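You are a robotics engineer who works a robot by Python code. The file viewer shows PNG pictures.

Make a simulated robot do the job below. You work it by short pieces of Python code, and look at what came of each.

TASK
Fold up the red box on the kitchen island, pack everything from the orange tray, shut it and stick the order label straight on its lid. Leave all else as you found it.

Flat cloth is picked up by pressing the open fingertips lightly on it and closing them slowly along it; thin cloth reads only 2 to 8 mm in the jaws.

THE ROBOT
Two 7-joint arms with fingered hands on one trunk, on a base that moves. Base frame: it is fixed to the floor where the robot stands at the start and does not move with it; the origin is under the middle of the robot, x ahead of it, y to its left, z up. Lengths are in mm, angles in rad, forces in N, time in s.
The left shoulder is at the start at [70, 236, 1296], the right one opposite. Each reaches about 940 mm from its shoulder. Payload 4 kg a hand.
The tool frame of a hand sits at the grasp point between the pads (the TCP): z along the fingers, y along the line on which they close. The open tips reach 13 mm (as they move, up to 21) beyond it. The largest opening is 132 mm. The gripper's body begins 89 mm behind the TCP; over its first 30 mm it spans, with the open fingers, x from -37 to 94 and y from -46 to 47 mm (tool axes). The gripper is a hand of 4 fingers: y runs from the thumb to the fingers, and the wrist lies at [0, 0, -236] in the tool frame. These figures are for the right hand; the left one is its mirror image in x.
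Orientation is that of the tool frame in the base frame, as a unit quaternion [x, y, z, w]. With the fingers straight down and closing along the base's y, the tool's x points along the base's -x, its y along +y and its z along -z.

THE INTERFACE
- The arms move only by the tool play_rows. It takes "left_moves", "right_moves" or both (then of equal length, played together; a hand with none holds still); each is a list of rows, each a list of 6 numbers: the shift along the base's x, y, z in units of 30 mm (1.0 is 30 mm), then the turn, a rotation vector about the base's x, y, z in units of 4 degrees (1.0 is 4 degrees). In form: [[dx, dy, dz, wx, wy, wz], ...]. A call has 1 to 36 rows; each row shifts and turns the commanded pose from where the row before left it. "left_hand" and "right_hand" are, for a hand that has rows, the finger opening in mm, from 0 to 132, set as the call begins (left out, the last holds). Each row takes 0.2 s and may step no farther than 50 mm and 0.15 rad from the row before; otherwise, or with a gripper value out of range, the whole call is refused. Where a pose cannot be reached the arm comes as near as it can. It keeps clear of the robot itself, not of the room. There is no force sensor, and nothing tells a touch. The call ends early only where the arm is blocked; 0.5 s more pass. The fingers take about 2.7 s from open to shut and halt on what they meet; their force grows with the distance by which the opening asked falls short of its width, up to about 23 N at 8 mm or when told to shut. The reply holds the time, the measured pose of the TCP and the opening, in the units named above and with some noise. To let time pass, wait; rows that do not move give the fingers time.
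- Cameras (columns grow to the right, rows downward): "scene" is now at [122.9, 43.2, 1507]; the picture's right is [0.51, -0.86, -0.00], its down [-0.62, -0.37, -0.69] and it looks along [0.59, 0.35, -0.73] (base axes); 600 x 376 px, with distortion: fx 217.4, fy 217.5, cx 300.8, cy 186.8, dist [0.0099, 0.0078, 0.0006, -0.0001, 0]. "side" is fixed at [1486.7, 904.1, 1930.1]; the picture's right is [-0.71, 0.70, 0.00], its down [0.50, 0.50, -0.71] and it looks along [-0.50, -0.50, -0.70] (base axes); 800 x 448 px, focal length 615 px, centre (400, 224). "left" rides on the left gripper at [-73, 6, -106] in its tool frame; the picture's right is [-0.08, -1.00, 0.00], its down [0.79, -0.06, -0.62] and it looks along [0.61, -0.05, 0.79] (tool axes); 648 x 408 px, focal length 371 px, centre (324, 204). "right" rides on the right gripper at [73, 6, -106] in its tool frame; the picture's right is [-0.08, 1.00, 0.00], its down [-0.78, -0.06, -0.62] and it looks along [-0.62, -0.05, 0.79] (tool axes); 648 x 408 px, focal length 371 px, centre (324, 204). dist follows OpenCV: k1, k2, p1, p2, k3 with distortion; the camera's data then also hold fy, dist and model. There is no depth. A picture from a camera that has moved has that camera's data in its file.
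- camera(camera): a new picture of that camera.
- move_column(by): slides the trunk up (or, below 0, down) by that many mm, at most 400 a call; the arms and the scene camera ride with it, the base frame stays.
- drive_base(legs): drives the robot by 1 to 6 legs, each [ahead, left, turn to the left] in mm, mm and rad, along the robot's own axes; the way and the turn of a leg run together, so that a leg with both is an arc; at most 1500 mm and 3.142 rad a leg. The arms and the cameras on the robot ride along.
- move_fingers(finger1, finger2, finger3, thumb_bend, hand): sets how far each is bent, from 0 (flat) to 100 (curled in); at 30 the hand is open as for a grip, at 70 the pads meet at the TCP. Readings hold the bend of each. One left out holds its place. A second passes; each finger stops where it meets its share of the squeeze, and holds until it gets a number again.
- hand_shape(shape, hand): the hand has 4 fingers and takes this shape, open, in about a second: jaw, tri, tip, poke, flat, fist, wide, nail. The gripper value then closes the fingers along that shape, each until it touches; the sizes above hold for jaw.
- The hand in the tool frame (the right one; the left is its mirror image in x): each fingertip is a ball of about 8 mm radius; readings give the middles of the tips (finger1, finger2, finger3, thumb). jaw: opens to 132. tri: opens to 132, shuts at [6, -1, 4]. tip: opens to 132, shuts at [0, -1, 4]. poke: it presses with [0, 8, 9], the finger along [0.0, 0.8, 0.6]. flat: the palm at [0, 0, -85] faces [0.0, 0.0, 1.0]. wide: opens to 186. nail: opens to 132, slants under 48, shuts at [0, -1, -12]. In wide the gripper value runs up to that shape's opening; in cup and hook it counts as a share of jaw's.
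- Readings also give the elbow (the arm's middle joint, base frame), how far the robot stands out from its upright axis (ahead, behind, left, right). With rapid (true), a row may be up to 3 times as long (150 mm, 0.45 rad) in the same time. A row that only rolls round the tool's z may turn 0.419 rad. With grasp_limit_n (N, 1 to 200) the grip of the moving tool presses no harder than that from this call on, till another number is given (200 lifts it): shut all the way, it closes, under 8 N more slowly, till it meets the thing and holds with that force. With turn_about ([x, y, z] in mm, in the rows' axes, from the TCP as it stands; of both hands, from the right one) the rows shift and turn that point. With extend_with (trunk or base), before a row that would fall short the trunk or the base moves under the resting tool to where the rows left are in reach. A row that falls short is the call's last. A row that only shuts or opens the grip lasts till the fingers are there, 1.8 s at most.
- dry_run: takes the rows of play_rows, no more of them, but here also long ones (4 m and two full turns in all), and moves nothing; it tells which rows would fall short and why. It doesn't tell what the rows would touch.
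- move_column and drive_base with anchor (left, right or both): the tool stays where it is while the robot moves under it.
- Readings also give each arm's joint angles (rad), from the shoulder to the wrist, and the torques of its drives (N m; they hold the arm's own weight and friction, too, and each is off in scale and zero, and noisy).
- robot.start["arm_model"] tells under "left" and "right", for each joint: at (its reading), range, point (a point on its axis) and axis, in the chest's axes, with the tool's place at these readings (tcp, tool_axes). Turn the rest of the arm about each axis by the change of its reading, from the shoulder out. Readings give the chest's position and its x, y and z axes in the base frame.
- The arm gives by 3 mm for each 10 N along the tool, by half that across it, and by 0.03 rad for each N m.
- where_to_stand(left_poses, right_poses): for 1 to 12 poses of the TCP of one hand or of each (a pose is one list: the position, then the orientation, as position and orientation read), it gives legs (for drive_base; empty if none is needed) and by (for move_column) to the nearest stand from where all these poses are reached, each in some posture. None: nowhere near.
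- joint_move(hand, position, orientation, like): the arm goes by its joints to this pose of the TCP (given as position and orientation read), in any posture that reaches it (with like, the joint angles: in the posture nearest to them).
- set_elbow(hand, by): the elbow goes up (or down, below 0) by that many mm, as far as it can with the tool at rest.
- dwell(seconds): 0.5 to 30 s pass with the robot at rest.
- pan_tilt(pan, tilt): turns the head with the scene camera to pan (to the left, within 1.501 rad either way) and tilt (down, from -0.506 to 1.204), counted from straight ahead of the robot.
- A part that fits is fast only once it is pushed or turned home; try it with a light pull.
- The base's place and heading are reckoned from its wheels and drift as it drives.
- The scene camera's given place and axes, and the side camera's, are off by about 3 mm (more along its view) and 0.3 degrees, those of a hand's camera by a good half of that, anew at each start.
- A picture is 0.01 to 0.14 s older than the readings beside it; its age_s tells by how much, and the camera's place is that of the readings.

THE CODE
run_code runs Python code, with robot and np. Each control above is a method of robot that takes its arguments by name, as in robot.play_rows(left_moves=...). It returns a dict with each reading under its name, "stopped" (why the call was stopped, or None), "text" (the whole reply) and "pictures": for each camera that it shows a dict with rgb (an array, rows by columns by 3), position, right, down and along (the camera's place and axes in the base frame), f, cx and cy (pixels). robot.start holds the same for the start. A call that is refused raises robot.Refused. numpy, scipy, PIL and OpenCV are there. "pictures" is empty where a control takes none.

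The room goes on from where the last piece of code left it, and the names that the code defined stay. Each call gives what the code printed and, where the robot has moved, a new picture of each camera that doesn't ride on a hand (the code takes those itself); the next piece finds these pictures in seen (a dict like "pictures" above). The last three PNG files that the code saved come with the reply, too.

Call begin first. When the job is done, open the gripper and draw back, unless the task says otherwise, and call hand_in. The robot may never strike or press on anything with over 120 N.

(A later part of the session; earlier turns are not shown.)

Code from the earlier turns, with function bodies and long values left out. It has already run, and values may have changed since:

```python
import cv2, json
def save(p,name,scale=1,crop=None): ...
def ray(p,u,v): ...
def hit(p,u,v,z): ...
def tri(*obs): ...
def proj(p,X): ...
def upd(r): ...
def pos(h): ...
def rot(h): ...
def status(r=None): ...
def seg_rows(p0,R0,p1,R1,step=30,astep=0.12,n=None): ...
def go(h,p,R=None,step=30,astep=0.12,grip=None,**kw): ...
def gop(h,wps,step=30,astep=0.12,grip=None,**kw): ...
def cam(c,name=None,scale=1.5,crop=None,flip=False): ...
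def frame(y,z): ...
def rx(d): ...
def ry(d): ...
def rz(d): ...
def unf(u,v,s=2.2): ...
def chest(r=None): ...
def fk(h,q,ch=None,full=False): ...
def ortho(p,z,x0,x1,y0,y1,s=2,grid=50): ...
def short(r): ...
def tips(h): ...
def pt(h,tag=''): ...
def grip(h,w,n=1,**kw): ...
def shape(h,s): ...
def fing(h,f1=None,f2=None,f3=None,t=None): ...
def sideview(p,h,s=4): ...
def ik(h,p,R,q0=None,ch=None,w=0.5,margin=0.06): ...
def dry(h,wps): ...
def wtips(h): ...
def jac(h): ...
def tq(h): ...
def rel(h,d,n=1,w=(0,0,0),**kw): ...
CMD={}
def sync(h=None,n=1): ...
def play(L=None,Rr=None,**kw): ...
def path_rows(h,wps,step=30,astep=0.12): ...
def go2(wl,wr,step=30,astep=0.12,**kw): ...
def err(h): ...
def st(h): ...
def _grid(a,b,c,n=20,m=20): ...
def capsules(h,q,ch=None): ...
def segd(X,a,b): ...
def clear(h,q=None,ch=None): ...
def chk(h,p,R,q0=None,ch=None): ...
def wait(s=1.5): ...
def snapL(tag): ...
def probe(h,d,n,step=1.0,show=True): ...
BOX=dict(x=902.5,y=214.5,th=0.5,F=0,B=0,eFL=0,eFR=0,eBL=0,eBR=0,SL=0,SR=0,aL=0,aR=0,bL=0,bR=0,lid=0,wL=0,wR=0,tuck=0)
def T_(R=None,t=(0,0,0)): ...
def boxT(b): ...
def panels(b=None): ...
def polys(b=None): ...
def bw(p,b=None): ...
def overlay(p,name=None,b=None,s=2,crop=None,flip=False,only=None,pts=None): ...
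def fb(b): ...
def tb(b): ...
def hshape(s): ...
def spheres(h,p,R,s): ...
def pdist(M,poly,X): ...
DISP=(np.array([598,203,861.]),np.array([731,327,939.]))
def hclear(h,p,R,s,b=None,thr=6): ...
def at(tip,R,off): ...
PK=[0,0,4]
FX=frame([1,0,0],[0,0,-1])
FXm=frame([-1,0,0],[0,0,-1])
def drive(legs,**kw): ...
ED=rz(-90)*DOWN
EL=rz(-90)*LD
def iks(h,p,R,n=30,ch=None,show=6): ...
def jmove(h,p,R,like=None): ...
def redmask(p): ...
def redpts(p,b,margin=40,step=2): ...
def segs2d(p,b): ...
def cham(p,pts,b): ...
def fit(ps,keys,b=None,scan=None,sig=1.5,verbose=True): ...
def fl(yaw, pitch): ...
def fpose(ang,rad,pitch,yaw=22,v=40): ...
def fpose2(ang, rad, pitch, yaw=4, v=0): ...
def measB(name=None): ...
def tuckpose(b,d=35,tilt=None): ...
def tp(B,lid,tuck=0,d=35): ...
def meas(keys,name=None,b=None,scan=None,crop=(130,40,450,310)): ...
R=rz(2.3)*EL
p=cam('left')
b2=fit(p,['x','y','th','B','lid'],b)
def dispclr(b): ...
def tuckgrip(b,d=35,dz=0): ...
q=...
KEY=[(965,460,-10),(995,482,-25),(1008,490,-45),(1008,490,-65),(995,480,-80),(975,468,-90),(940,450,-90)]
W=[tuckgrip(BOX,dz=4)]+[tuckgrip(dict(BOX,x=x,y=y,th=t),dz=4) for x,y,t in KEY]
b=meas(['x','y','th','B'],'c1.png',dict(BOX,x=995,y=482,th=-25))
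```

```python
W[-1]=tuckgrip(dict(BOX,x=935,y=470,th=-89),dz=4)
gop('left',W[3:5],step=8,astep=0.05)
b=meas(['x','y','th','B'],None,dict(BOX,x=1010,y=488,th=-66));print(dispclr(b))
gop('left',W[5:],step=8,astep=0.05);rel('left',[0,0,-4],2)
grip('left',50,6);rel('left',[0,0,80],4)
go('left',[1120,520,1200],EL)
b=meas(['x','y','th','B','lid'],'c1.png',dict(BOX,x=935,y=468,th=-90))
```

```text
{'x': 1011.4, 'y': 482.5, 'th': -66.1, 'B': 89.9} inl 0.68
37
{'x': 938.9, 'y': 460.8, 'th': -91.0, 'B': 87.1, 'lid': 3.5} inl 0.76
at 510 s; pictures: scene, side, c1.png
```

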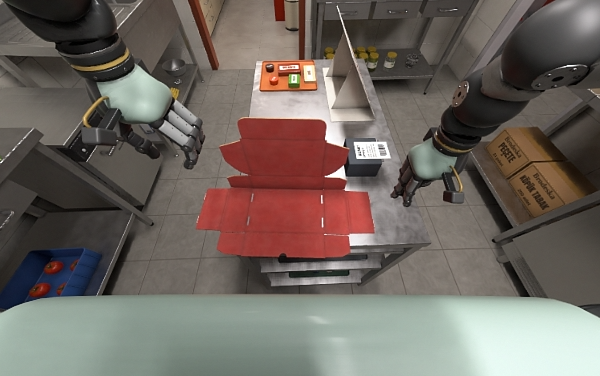

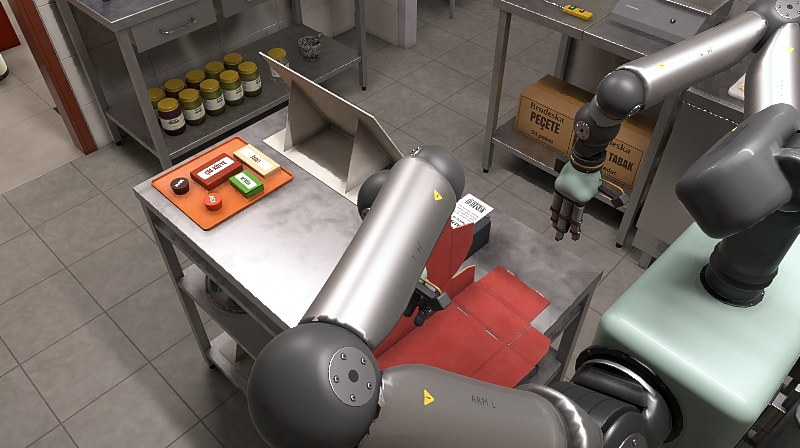

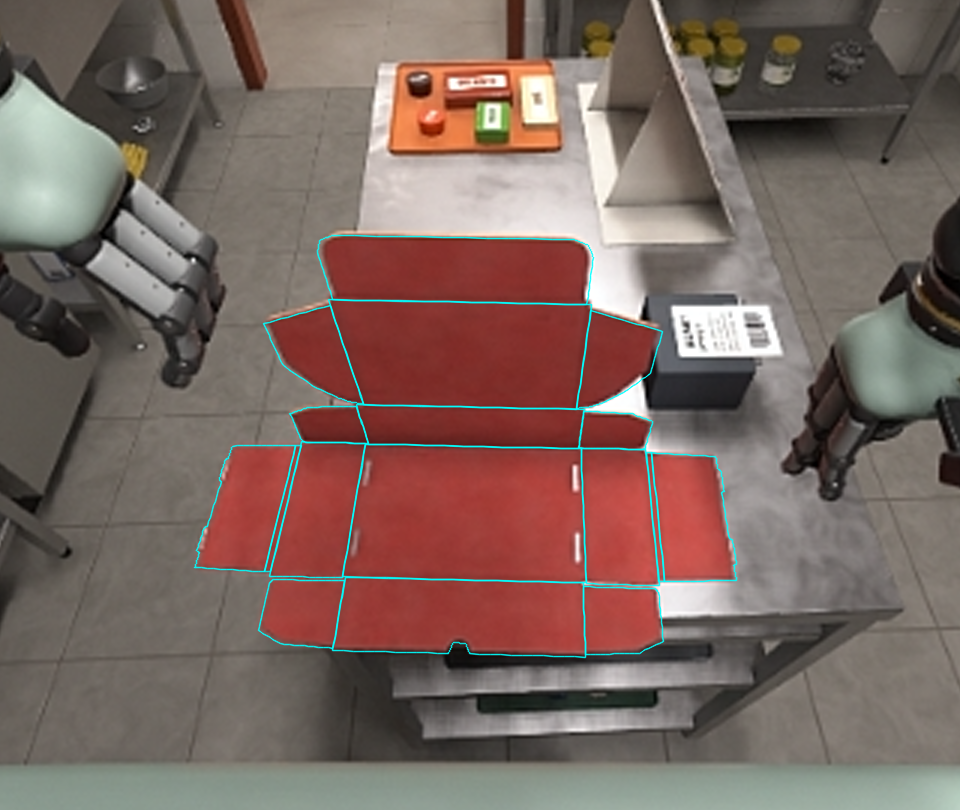

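```python
BOX.update(x=939,y=461,th=-91,B=89,lid=0)
def azR(az,tilt,flip=False,roll=0):
    """hand leaning so that it points toward azimuth az (deg, base), tilt from vertical; thumb on the under side (flip: fingers)"""
    return rz(az)*ry(-tilt)*(FXm if flip else FX)*rz(roll)
def onpanel(n,b,a,c,off=-9.5): return (panels(b)[n][0]@[a,c,off,1])[:3]
def plan(h,poses,s,q=None,thr=5):
    for p,R,b in poses:
        q=chk(h,p,R,q);print('      ',hclear(h,p,R,s,b,thr))
FL=[0,9.5,14]
RHL=azR(180,22);pHL=at(bw([5,35,0])+[0,0,8.5],RHL,FL)
plan('left',[(pHL,RHL,dict(BOX,F=a)) for a in(90,125)],'flat',thr=15)
def fw(ang,r=58,tilt=38,az=-50,c=30):
    b=dict(BOX,F=ang);R=azR(az,tilt);return at(onpanel('F',b,r,c),R,PK),R,b
FW=[fw(-6,60,32),fw(10,60,34),fw(30),fw(50),fw(70,56,42),fw(90,54,45),fw(105,54,45),fw(120,54,45)]
plan('right',FW,'poke')
```

```text
left [988.  455.4 879.9] e 0.0 0.0 q [1.74, 0.68, -2.24, 2.0, -0.64, 0.03, 1.22] elb [1322.8  550.7 1325.2] clear sign/table (487, 73)
       floor:f12:7 floor:f1tip:-0 floor:f22:14 floor:f2tip:7 floor:f32:7 floor:f3tip:-0 table:f12:9 table:f1tip:2 table:f2tip:9 table:f32:9 table:f3tip:2
left [988.  455.4 879.9] e 0.0 0.0 q [1.74, 0.68, -2.24, 2.0, -0.64, 0.03, 1.22] elb [1322.8  550.7 1325.2] clear sign/table (487, 73)
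       floor:f12:7 floor:f1tip:-0 floor:f22:14 floor:f2tip:7 floor:f32:7 floor:f3tip:-0 F:f10:11 F:f11:10 table:f12:9 table:f1tip:2 table:f2tip:9 table:f32:9 table:f3tip:2
right [910.1 601.3 849.7] e 0.0 0.0 q [1.29, 0.18, -2.08, 2.31, -1.19, -1.12, 2.9] elb [ 618.1  500.1 1185.9] clear sign/table (425, 34)
       F:th1:-5 F:th2:-4 F:thtip:0
right [910.  603.5 866.4] e 0.7 0.4 q [1.16, 0.24, -1.93, 2.36, -1.41, -1.19, 2.94] elb [ 598.3  517.4 1149.1] clear sign/table (442, 48)
       F:th1:0 F:th2:0 F:thtip:0
right [909.8 597.9 885.9] e 1.5 0.9 q [1.17, 0.27, -1.92, 2.41, -1.41, -1.25, 2.94] elb [ 588.5  517.3 1153.3] clear sign/table (444, 62)
       F:th2:3 F:thtip:0
right [909.6 587.5 903.5] e 2.2 1.3 q [1.23, 0.29, -1.89, 2.44, -1.41, -1.18, 2.94] elb [ 582.8  510.7 1171.6] clear sign/table (442, 80)
       F:th2:4 F:thtip:1
right [909.2 571.1 914.3] e 0.1 0.1 q [1.24, 0.31, -1.89, 2.44, -1.41, -1.25, 2.94] elb [ 578.   510.3 1175.4] clear sign/table (443, 87)
       F:thtip:1
right [908.7 552.7 918.8] e 0.0 0.0 q [1.69, 0.14, -2.36, 2.45, -0.58, -1.23, 2.7] elb [ 628.2  482.1 1316.2] clear sign/table (439, 88)
       F:thtip:1
right [908.5 538.4 919.4] e 0.0 0.0 q [1.78, 0.12, -2.45, 2.43, -0.36, -1.18, 2.58] elb [ 633.9  484.4 1343. ] clear sign/table (451, 88)
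       F:thtip:1
right [908.2 524.4 916.3] e 0.0 0.0 q [1.8, 0.12, -2.51, 2.4, -0.22, -1.14, 2.47] elb [ 630.5  485.9 1351.6] clear sign/table (457, 85)
       F:th2:4 F:thtip:1
at 510 s; pictures: none, as the robot has not moved
```

```python
drive([[-90,50,0]])
b=meas(['x','y','th'],None);BOX.update(x=b['x'],y=b['y'],th=b['th'])
FW=[fw(-8,63,52),fw(10,63,50),fw(30,60,48),fw(50,58,46),fw(70,56,45),fw(90,54,45),fw(105,54,47),fw(120,54,50)]
plan('right',FW,'poke')
pHL=at(bw([5,35,0])+[0,0,8.5],RHL,FL)
shape('left','flat');shape('right','poke')
go('left',[1080,480,1080],RHL);go('left',pHL+[30,0,70],RHL);go('left',pHL+[0,0,5],RHL,step=10);pt('left')
probe('left',[0,0,-1],6,1.8)
```

```text
drive None [936.4, 987.3, -1.56] [433.0, 288.0, 546.0, 574.0]
{'x': 938.1, 'y': 460.9, 'th': -90.7} inl 0.61
right [904.3 600.7 846.3] e 0.0 0.0 q [1.01, 0.78, -2.26, 2.24, 0.71, -0.81, 0.84] elb [ 473.5  704.4 1136. ] clear sign/table (616, 5)
       F:th1:3 F:th2:1 F:thtip:0
right [904.4 603.3 866.2] e 0.0 0.0 q [1.07, 0.8, -2.24, 2.31, 0.61, -0.89, 0.9] elb [ 468.3  699.6 1150.9] clear sign/table (613, 28)
       F:th2:2 F:thtip:1
right [904.4 596.2 886.4] e 0.0 0.0 q [1.16, 0.82, -2.2, 2.36, 0.38, -0.95, 1.1] elb [ 463.2  690.7 1175.5] clear sign/table (601, 51)
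       F:th2:4 F:thtip:1
right [904.3 584.  903.1] e 0.0 0.0 q [1.28, 0.83, -2.13, 2.38, 0.04, -0.97, 1.42] elb [ 463.8  677.5 1203.7] clear sign/table (585, 71)
       F:th2:5 F:thtip:0
right [904.1 567.5 914.2] e 0.0 0.0 q [1.36, 0.81, -2.08, 2.37, -0.19, -0.94, 1.65] elb [ 468.8  666.2 1224.4] clear sign/table (566, 83)
       F:thtip:1
right [903.9 548.9 918.8] e 0.0 0.0 q [1.4, 0.8, -2.06, 2.34, -0.27, -0.89, 1.72] elb [ 471.   661.8 1234. ] clear sign/table (548, 88)
       F:thtip:0
right [903.6 534.7 919.3] e 0.0 0.0 q [1.38, 0.82, -2.06, 2.31, -0.17, -0.86, 1.63] elb [ 466.2  667.  1230.6] clear sign/table (536, 85)
       F:thtip:0
right [903.4 520.8 916.1] e 0.0 0.0 q [1.34, 0.84, -2.08, 2.27, -0.01, -0.82, 1.48] elb [ 461.4  674.1 1221.1] clear sign/table (526, 78)
       F:th2:4 F:thtip:1
 flat 126.0 [64.0, 51.0, 65.0, 19.0] [[-23.2, 8.5, 14.0], [-0.9, 32.8, 16.6], [22.6, 8.9, 14.0], [-0.2, 22.0, 0.8]]
[983.6 452.  883.1] [-0.1 -1.1  0.2  0.  -0.2  0.1] [873.5 880.1 873.6 890.7] [21.3  0.2  8.7 -0.8]
[983.6 452.  881.3] [ 0.3 -1.9  0.7  0.  -0.2  0.1] [872.2 878.8 872.3 889.4] [21.2 -0.3  8.9 -1.1]
[983.6 452.  879.5] [-0.4 -1.8  1.2  0.  -0.2  0.1] [870.9 877.5 871.  888.1] [21.2 -0.4  8.7 -0.9]
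[983.6 452.  877.7] [ 0.7 -2.3  1.1  0.  -0.2  0.1] [869.  875.6 869.1 886.2] [20.1 -0.1  7.8 -0.6]
[983.6 452.  875.9] [ 0.9 -2.3  2.7 -0.   0.2  0. ] [869.  875.6 869.  886.2] [18.  -0.2  6.7 -0.9]
[983.6 452.  874.1] [ 0.9 -2.3  4.5 -0.   0.2  0. ] [869.3 875.6 869.  886.2] [17.6 -1.3  6.3 -0.8]
at 523 s; pictures: scene, side
```

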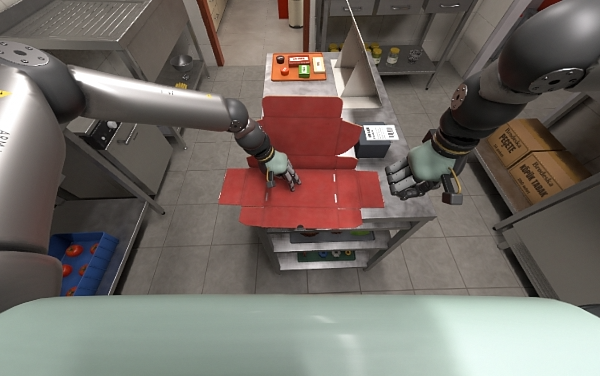

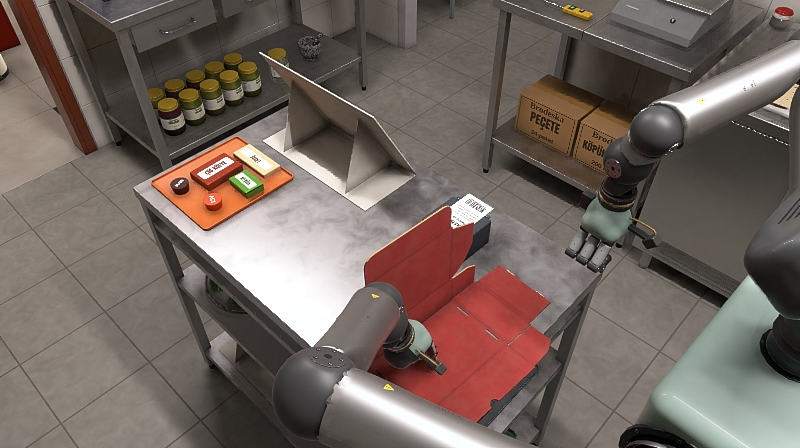

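```python
p0,R0,_=FW[0]
gop('right',[(p0+[-60,60,130],R0),(p0+[-20,50,-3],R0)],step=25);st('right');pt('right')
gop('right',[(p0-[0,0,3],R0)]+[w[:2] for w in FW[1:4]],step=7);st('right');st('left')
b=meas(['x','y','F'],'c1.png',dict(BOX,F=50))
gop('right',[w[:2] for w in FW[4:]],step=7);st('right');st('left')
b=meas(['x','y','F'],'c2.png',dict(BOX,F=118))
```

```text
!! right hand out of reach, approached as far as the arm can: row 3 (row 3: joint 4 at its end (1 is at the shoulder); short by 15.0 mm and 0.087 rad)
STOPPED: None
Traceback (most recent call last):
  File "code50", line 3, in <module>
    gop('right',[(p0+[-60,60,130],R0),(p0+[-20,50,-3],R0)],step=25);st('right');pt('right')
    ~~~^^^^^^^^^^^^^^^^^^^^^^^^^^^^^^^^^^^^^^^^^^^^^^^^^^^^^^^^^^^^
  File "code3", line 42, in gop
    return play(rows if h=='left' else None,rows if h=='right' else None,**kw)
  File "code14", line 25, in play
    raise RuntimeError('move fell short')
RuntimeError: move fell short
at 524 s; pictures: scene, side
```

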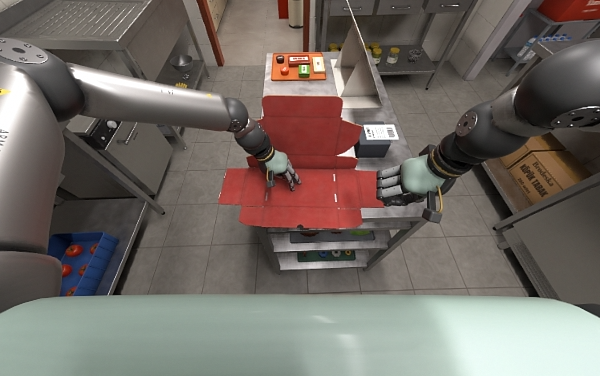

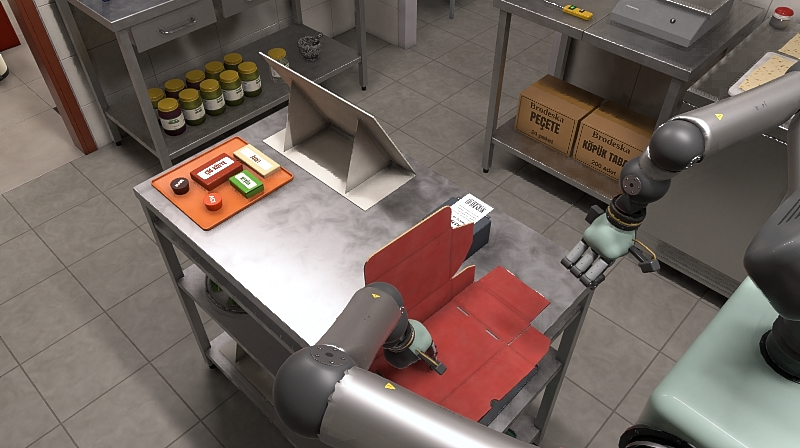

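```python
def dryok(h,wps,verbose=True):
    p,R=CMD[h];rows=[];k=max(1,min(4,36//len(wps)))
    for w in wps:
        p1=np.array(w[0],float);R1=w[1] if w[1] is not None else R
        rows+=seg_rows(p,R,p1,R1,n=k);p,R=p1,R1
    t=robot.dry_run(**{h+'_moves':[list(map(float,x)) for x in rows]})['text'];ok='fall short' not in t
    if verbose: print('dry',h,'ok' if ok else t.split('\n')[0],'(rows per wp',k,')')
    return ok
st('right')
pre=[([760,560,960],CMD['right'][1]),([860,650,900],azR(-40,35)),(p0+[-10,35,-3],R0)]
if dryok('right',pre+[(p0,R0)]+[w[:2] for w in FW[1:]]):
    gop('right',pre,step=20);st('right');pt('right')
    gop('right',[(p0-[0,0,3],R0)]+[w[:2] for w in FW[1:4]],step=7);st('right');st('left')
    b=meas(['x','y','F'],'c1.png',dict(BOX,F=50))
    gop('right',[w[:2] for w in FW[4:]],step=7);st('right');st('left')
    b=meas(['x','y','F'],'c2.png',dict(BOX,F=118))
```

```text
right [ 721.1  620.1 1059.2] err [0. 0. 0. 0. 0. 0.] w 0.1 q [2.17, 1.1, -1.96, 2.52, -1.26, 0.21, 1.6] elb [409.9, 756.4, 1390.6] tips [[730.2, 644.2, 1092.5], [725.4, 623.0, 1093.4], [722.8, 598.8, 1095.0], [721.6, 619.9, 1056.3]]
dry right right hand would fall short: row 6 (row 6: joint 4 at its end (1 is at the shoulder); short by 19.0 mm and 0.087 rad; another posture of the arm reaches the last pose; with extend_with the robot looks for a place from which the rows are in reach) (rows per wp 3 )
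at 524 s; pictures: scene, side
```

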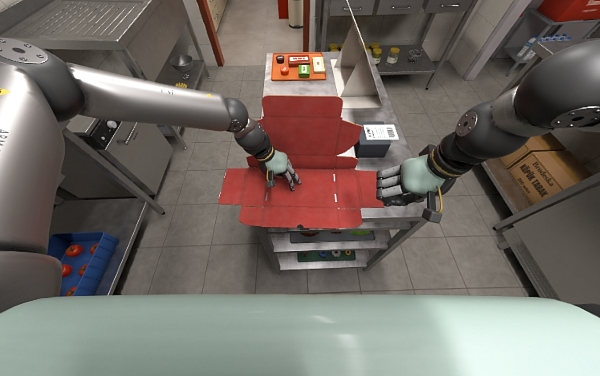

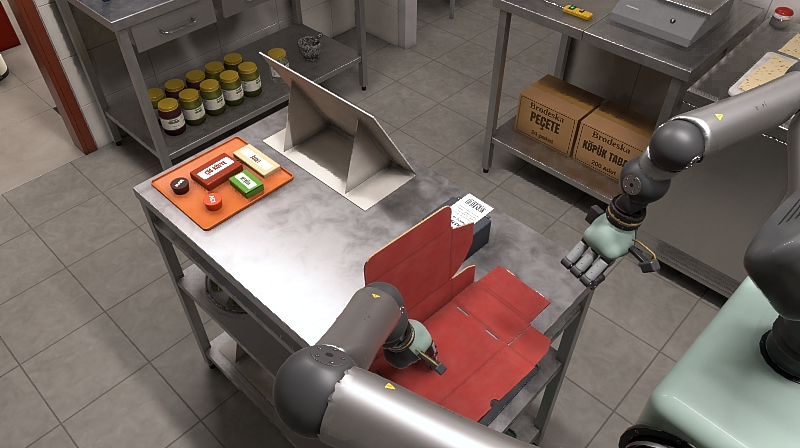

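```python
FW=[fw(-8,63,55,-35),fw(10,63,52,-35),fw(30,60,50,-38),fw(50,58,48,-40),fw(70,56,47,-45),fw(90,54,47,-50),fw(105,54,48,-50),fw(120,54,50,-50)]
p0,R0,_=FW[0]
for w in FW: print(hclear('right',w[0],w[1],'poke',w[2],4))
pre=[([760,560,960],CMD['right'][1]),([880,630,895],azR(-25,45)),(p0+[-5,30,-3],R0)]
if dryok('right',pre+[(p0,R0)]+[w[:2] for w in FW[1:]]):
    gop('right',pre,step=20);st('right');pt('right')
    gop('right',[(p0-[0,0,3],R0)]+[w[:2] for w in FW[1:4]],step=7);st('right');st('left')
    b=meas(['x','y','F'],'c1.png',dict(BOX,F=50))
    gop('right',[w[:2] for w in FW[4:]],step=7);st('right');st('left')
    b=meas(['x','y','F'],'c2.png',dict(BOX,F=118))
```

```text
F:th1:3 F:th2:1 F:thtip:0
F:th2:2 F:thtip:1
F:th2:3 F:thtip:1
F:thtip:0
F:thtip:1
F:thtip:0
F:thtip:0
F:thtip:1
dry right ok (rows per wp 3 )
right [900.4 630.7 845. ] err [1.8 0.5 1.9 0.2 0.2 0.1] w 0.1 q [0.93, 0.97, -2.14, 2.25, 0.43, -0.48, 0.76] elb [432.6, 751.7, 1150.8] tips [[896.5, 661.5, 873.4], [883.6, 644.1, 872.2], [870.5, 623.5, 873.2], [902.4, 629.4, 843.3]]
 poke 0.1 [81.0, 81.0, 81.0, 34.0] [[23.1, 11.1, -33.4], [1.4, 9.8, -33.2], [-23.0, 11.2, -33.0], [0.1, 0.0, 2.9]]
right [904.2 585.6 901.8] err [ 0.4  1.9 -1.2  0.1 -0.1 -0.2] w 0.1 q [1.2, 0.95, -2.04, 2.37, 0.02, -0.74, 1.22] elb [435.7, 710.1, 1195.0] tips [[905.8, 614.4, 932.4], [891.2, 598.3, 931.3], [876.3, 579.0, 932.2], [905.9, 584.3, 899.9]]
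left [982.3 448.7 881.6] err [-1.3 -3.3  7.5  0.1  0.4  0.1] w 0.0 q [1.7, 0.44, -2.19, 1.65, -0.64, 0.22, 1.24] elb [1300.9, 598.0, 1322.9] tips [[969.3, 471.2, 872.4], [945.6, 449.6, 878.8], [968.8, 426.1, 872.0], [961.7, 448.9, 889.3]]
{'x': 937.5, 'y': 454.5, 'F': 44.1} inl 0.52
right [904.9 522.3 917.6] err [ 1.5  1.5  1.5  0.1 -0.1  0.4] w 0.1 q [1.24, 0.88, -1.98, 2.29, -0.04, -0.83, 1.42] elb [456.8, 688.1, 1207.4] tips [[910.5, 551.2, 947.7], [893.5, 537.7, 946.5], [875.6, 521.1, 947.3], [907.5, 519.1, 918.0]]
left [982.7 449.  878.5] err [-0.9 -3.   4.4 -0.1  0.2  0.2] w 0.0 q [1.7, 0.44, -2.19, 1.65, -0.63, 0.21, 1.24] elb [1299.6, 595.9, 1324.7] tips [[972.7, 471.5, 867.1], [946.1, 449.8, 875.5], [969.2, 426.3, 868.9], [962.0, 449.1, 886.1]]
{'x': 945.6, 'y': 433.5, 'F': 112.5} inl 0.27
at 535 s; pictures: scene, side, c1.png, c2.png
```

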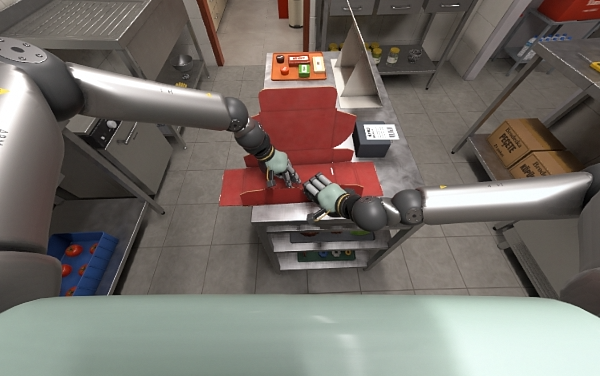

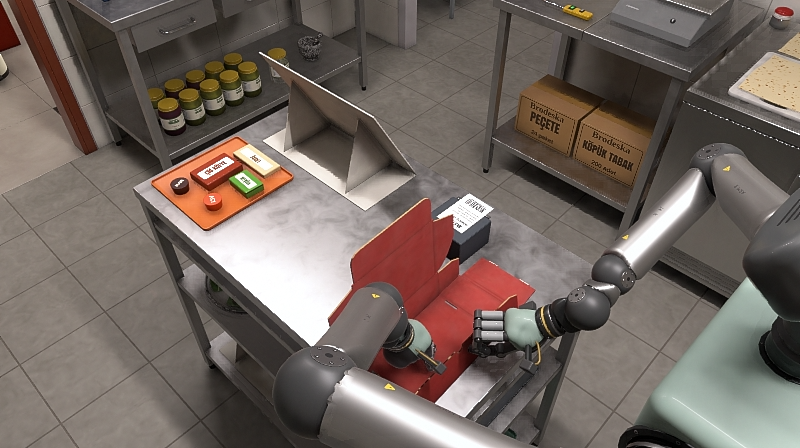

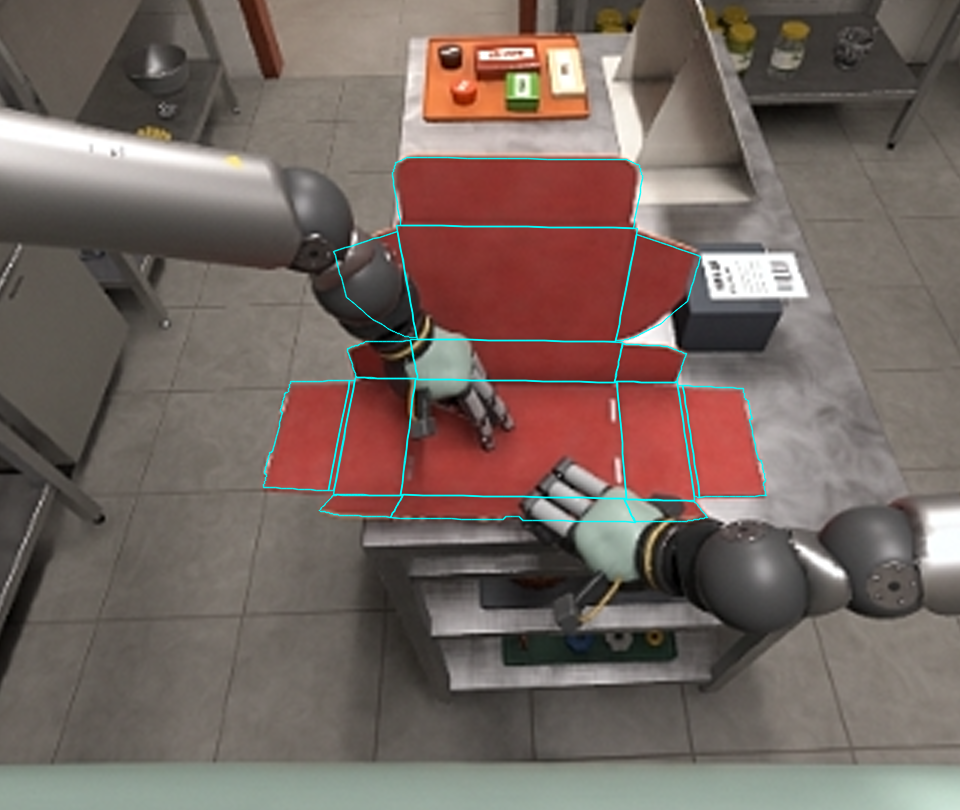

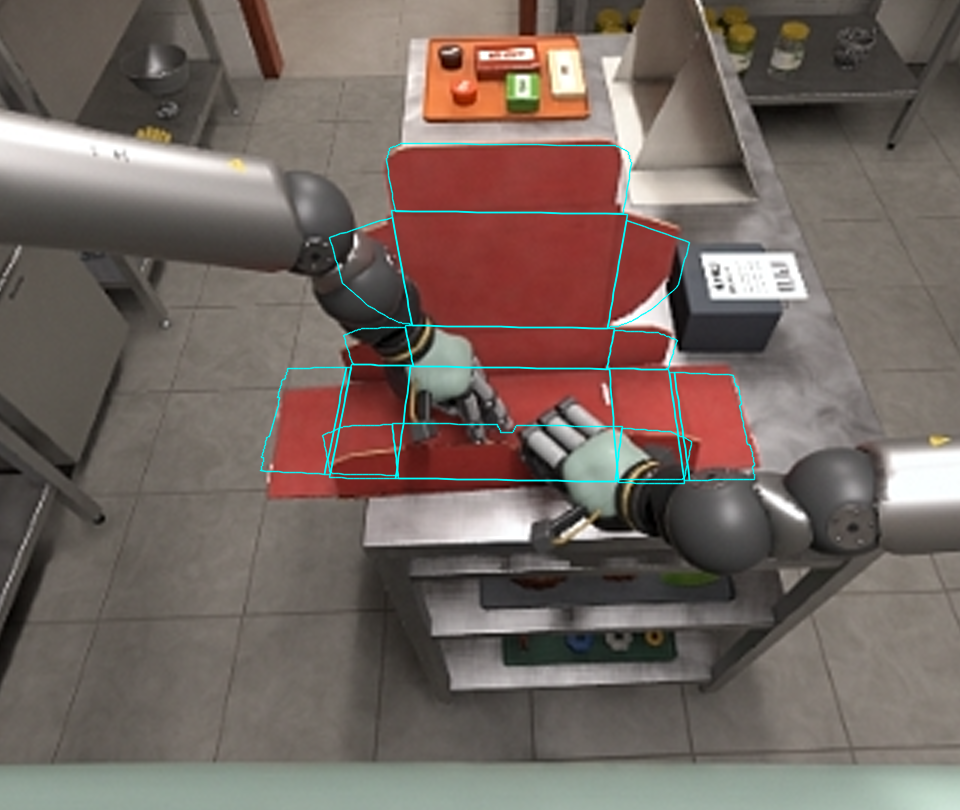

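```python
b=meas(['x','y','th','F','B'],'c2.png',dict(BOX,x=940,y=442,th=-86,F=90))
s=cam('side');b2=fit(s,['x','y','th','F','B'],dict(b,y=b['y']+8));overlay(s,'s.png',b2,s=3,crop=(300,180,620,448))
p=cam('right');overlay(p,'r.png',b,flip=True)
```

```text
{'x': 940.7, 'y': 442.7, 'th': -85.1, 'F': 119.5, 'B': 87.1} inl 0.53
{'x': 942.2, 'y': 444.6, 'th': -86.1, 'F': 100.7, 'B': 85.4} inl 0.56
at 535 s; pictures: c2.png, s.png, r.png
```

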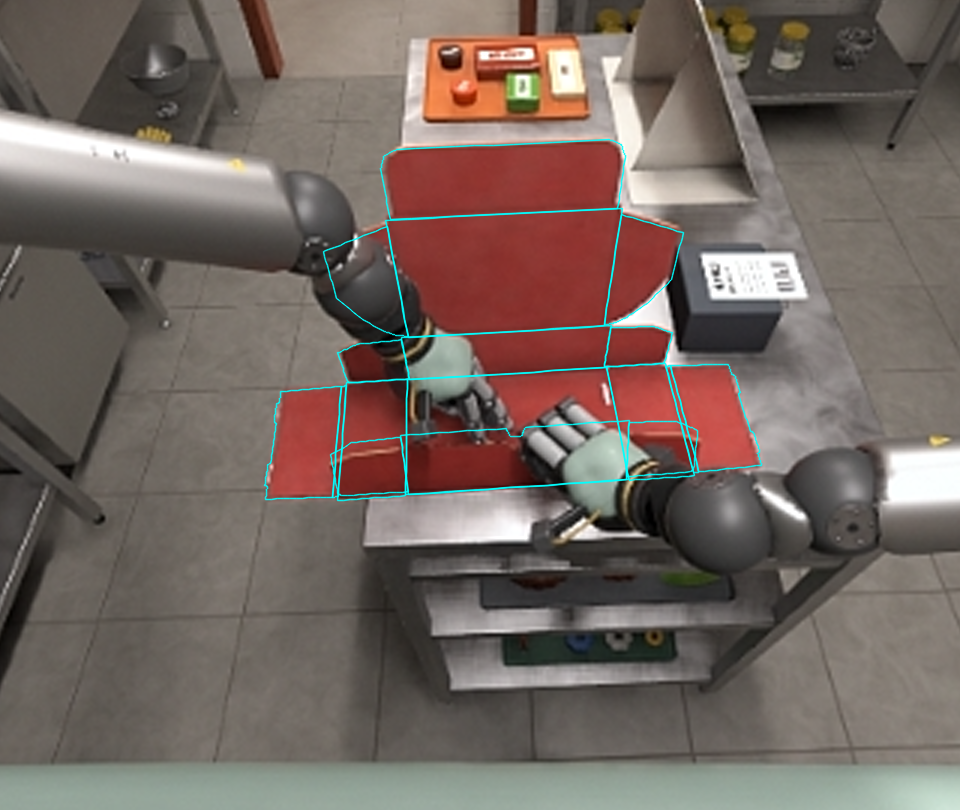

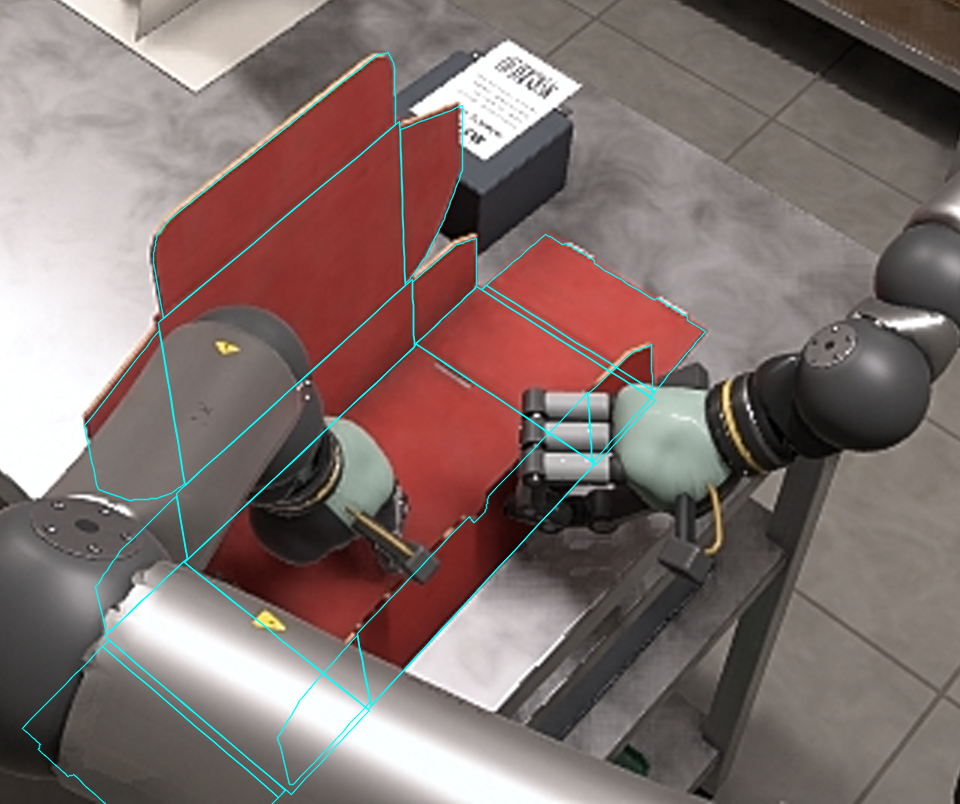

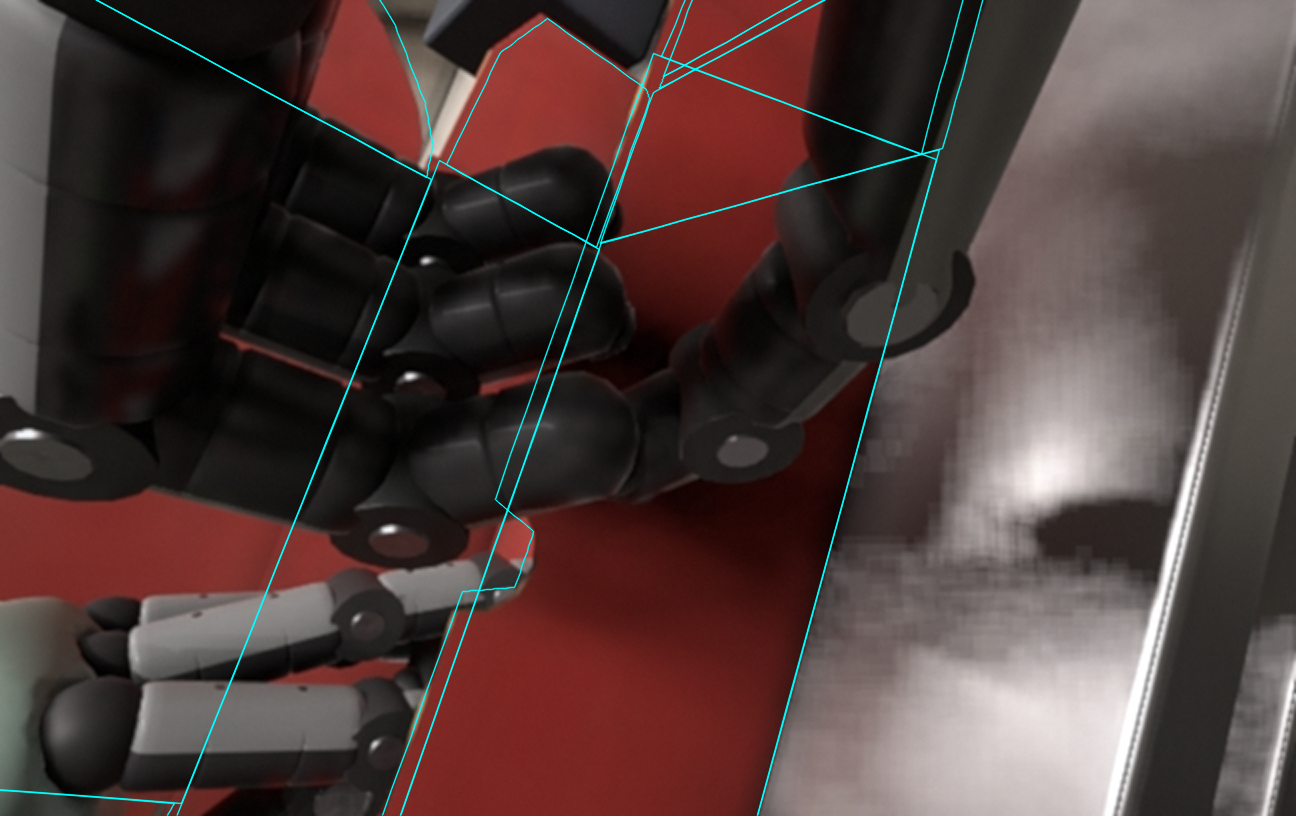

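```python
BOX.update(x=941,y=441,th=-85.6,F=101,B=87)
CO={'scene':(3.5,3.5),'side':(1.0,4.0),'left':(0,0),'right':(0,0)}
def camx(c):
    p=dict(cam(c));p['position']=np.array(p['position'],float)-np.r_[CO[c],0];p['name']=c;return p
CROP={'scene':(170,50,450,280),'side':(290,170,630,448)}
def M(keys,cams=('scene','side'),b=None,scan=None,show=True,upd_=False):
    ps=[camx(c) for c in cams];bb=fit(ps,keys,b or BOX,scan=scan) if keys else (b or BOX)
    if show:
        for p in ps:
            if show is True or p['name'] in show:
                if p['name'] in CROP: overlay(p,p['name']+'.png',bb,s=3,crop=CROP[p['name']])
                else: overlay(p,p['name']+'.png',bb,flip=True)
    if upd_: BOX.update(bb)
    global LP;LP={p['name']:p for p in ps}
    return bb
rel('left',[0,0,-3]);rel('right',[0,-4,0]);wait(25)
b=M(['F'],('side',),show=False)
rel('right',[0,45,0],6);wait(1)
b=M(['x','y','th','F'],('side','right'),scan={'F':range(50,110,2)})
```

```text
{'F': 107.0} inl 0.37
{'x': 938.9, 'y': 432.7, 'th': -85.0, 'F': 82.5} inl 0.25
at 564 s; pictures: scene, side, side.png, right.png
```

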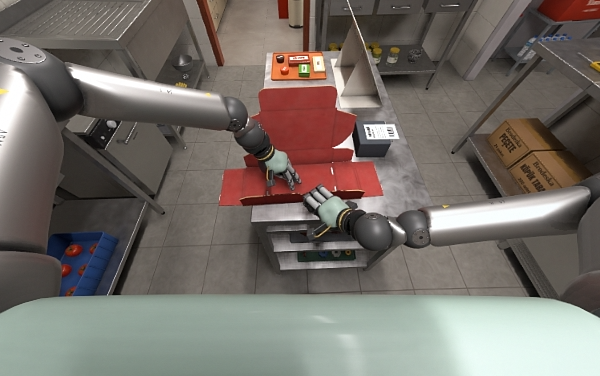

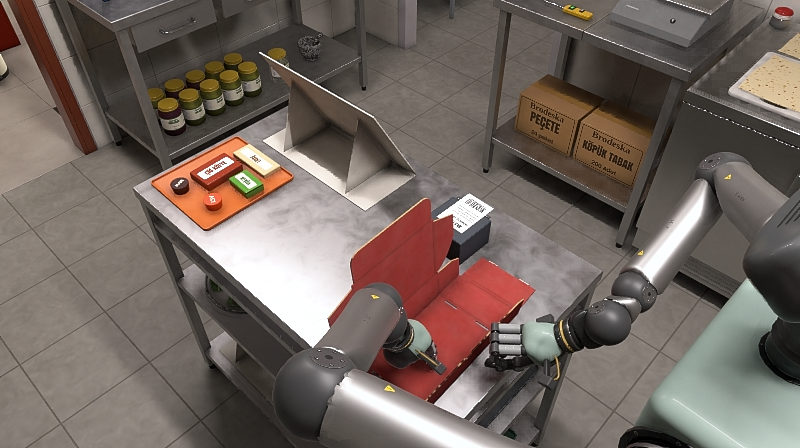

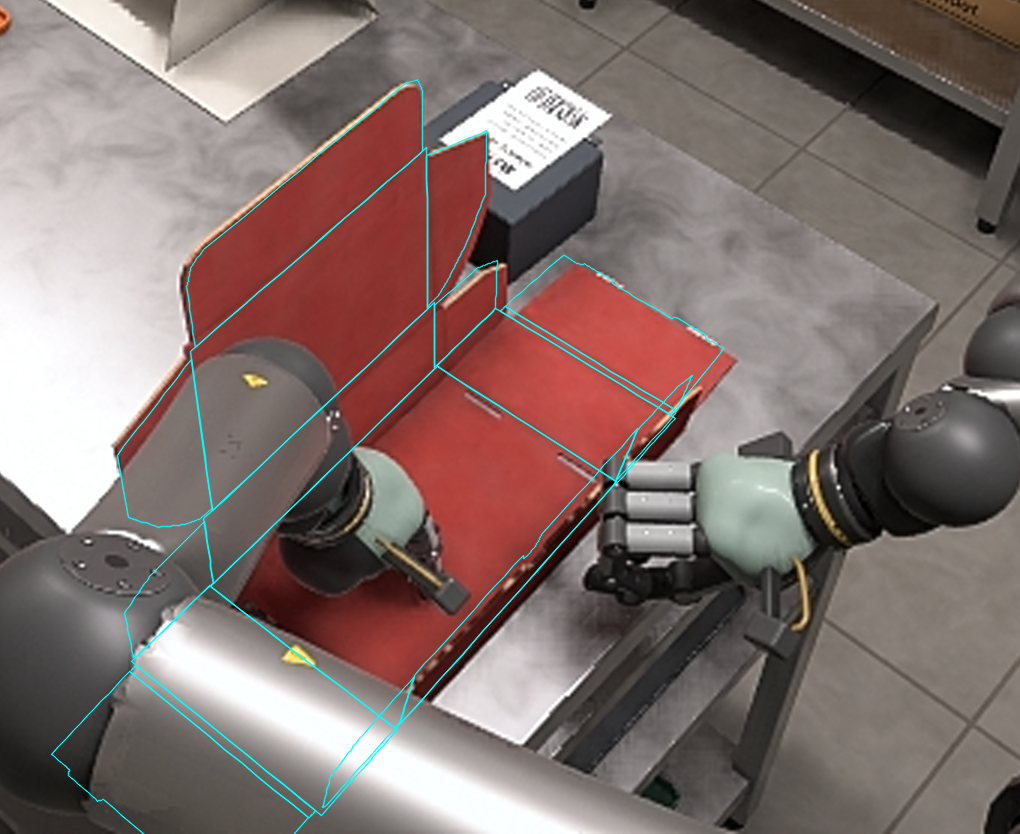

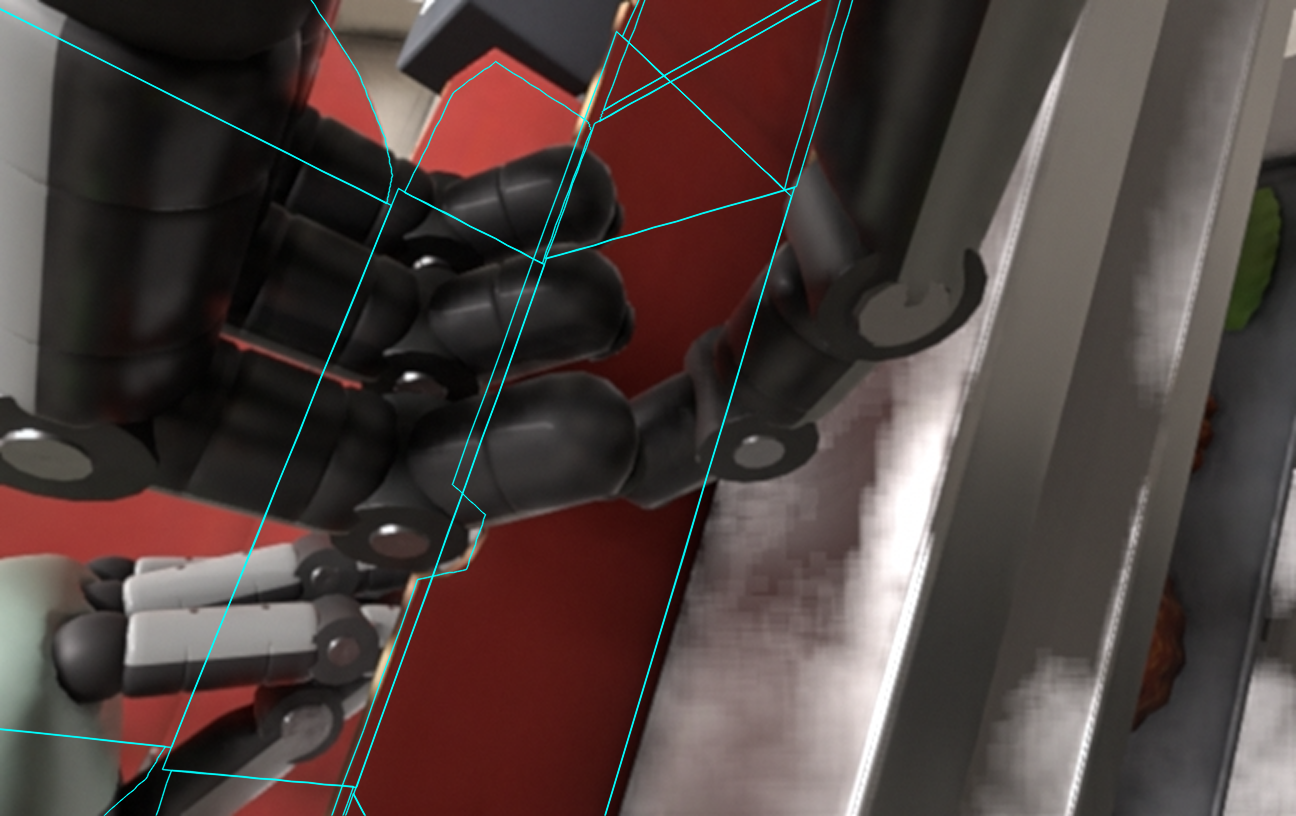

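```python
def redpts(p,b,margin=40,step=2):
    m=redmask(p)
    cs,_=cv2.findContours(m,cv2.RETR_LIST,cv2.CHAIN_APPROX_NONE);out=[]
    ms=cv2.GaussianBlur(m.astype(np.float32),(0,0),1.5);gx=cv2.Sobel(ms,cv2.CV_32F,1,0);gy=cv2.Sobel(ms,cv2.CV_32F,0,1)
    V=cv2.GaussianBlur(p['rgb'][...,1].astype(np.float32),(0,0),0.7);H,W=m.shape
    for c in cs:
        if len(c)<30: continue
        c=c[::step,0];c=c[(c[:,0]>3)&(c[:,1]>3)&(c[:,0]<W-4)&(c[:,1]<H-4)]
        g=np.stack([gx[c[:,1],c[:,0]],gy[c[:,1],c[:,0]]],1);g/=np.linalg.norm(g,axis=1)[:,None]+1e-9
        if p.get('name') in('left','right'):
            o=np.round(c-2.5*g).astype(int);ok=V[o[:,1],o[:,0]]>75;c,g=c[ok],g[ok]
        out.append(c+0.5-0.4*g)
    return np.vstack(out)
b=fit(LP['side'],['x','y','th','F'],dict(BOX,F=80));b=fit(LP['right'],['F'],b)
BOX.update(F=80)
FW=[fw(75,56,47,-50,5),fw(90,54,47,-50,5),fw(105,54,48,-50,5),fw(117,54,50,-50,5)]
gop('right',[w[:2] for w in FW],step=6);st('right');st('left')
b=M(['x','y','th','F'],('side',),dict(BOX,F=115),show=False)
wait(20)
rel('right',[0,50,0],6);wait(1)
b=M(['x','y','th','F'],('side',),b,scan={'F':range(70,110,2)})
p=camx('right');b2=fit(p,['F'],b);overlay(p,'r.png',b,flip=True)
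```

```text
{'x': 941.8, 'y': 434.9, 'th': -87.1, 'F': 81.1} inl 0.51
{'F': 85.0} inl 0.16
right [930.9 508.3 917.9] err [1.7 2.1 0.9 0.1 0.  0. ] w 0.1 q [1.25, 0.78, -1.93, 2.23, -0.13, -0.85, 1.52] elb [480.4, 664.2, 1200.0] tips [[936.7, 537.2, 947.9], [919.7, 523.8, 946.8], [901.7, 507.3, 947.7], [933.0, 505.7, 916.8]]
left [982.1 449.  879. ] err [-1.5 -3.   7.9 -0.1  0.5  0.1] w 126.4 q [1.7, 0.44, -2.19, 1.64, -0.63, 0.22, 1.24] elb [1299.7, 597.0, 1316.5] tips [[968.7, 471.8, 869.4], [945.4, 449.8, 876.2], [971.3, 426.0, 868.7], [961.5, 449.2, 886.7]]
{'x': 941.8, 'y': 434.4, 'th': -87.1, 'F': 111.6} inl 0.47
{'x': 942.7, 'y': 435.0, 'th': -87.2, 'F': 89.1} inl 0.48
{'F': 93.6} inl 0.22
at 590 s; pictures: scene, side, side.png, r.png
```

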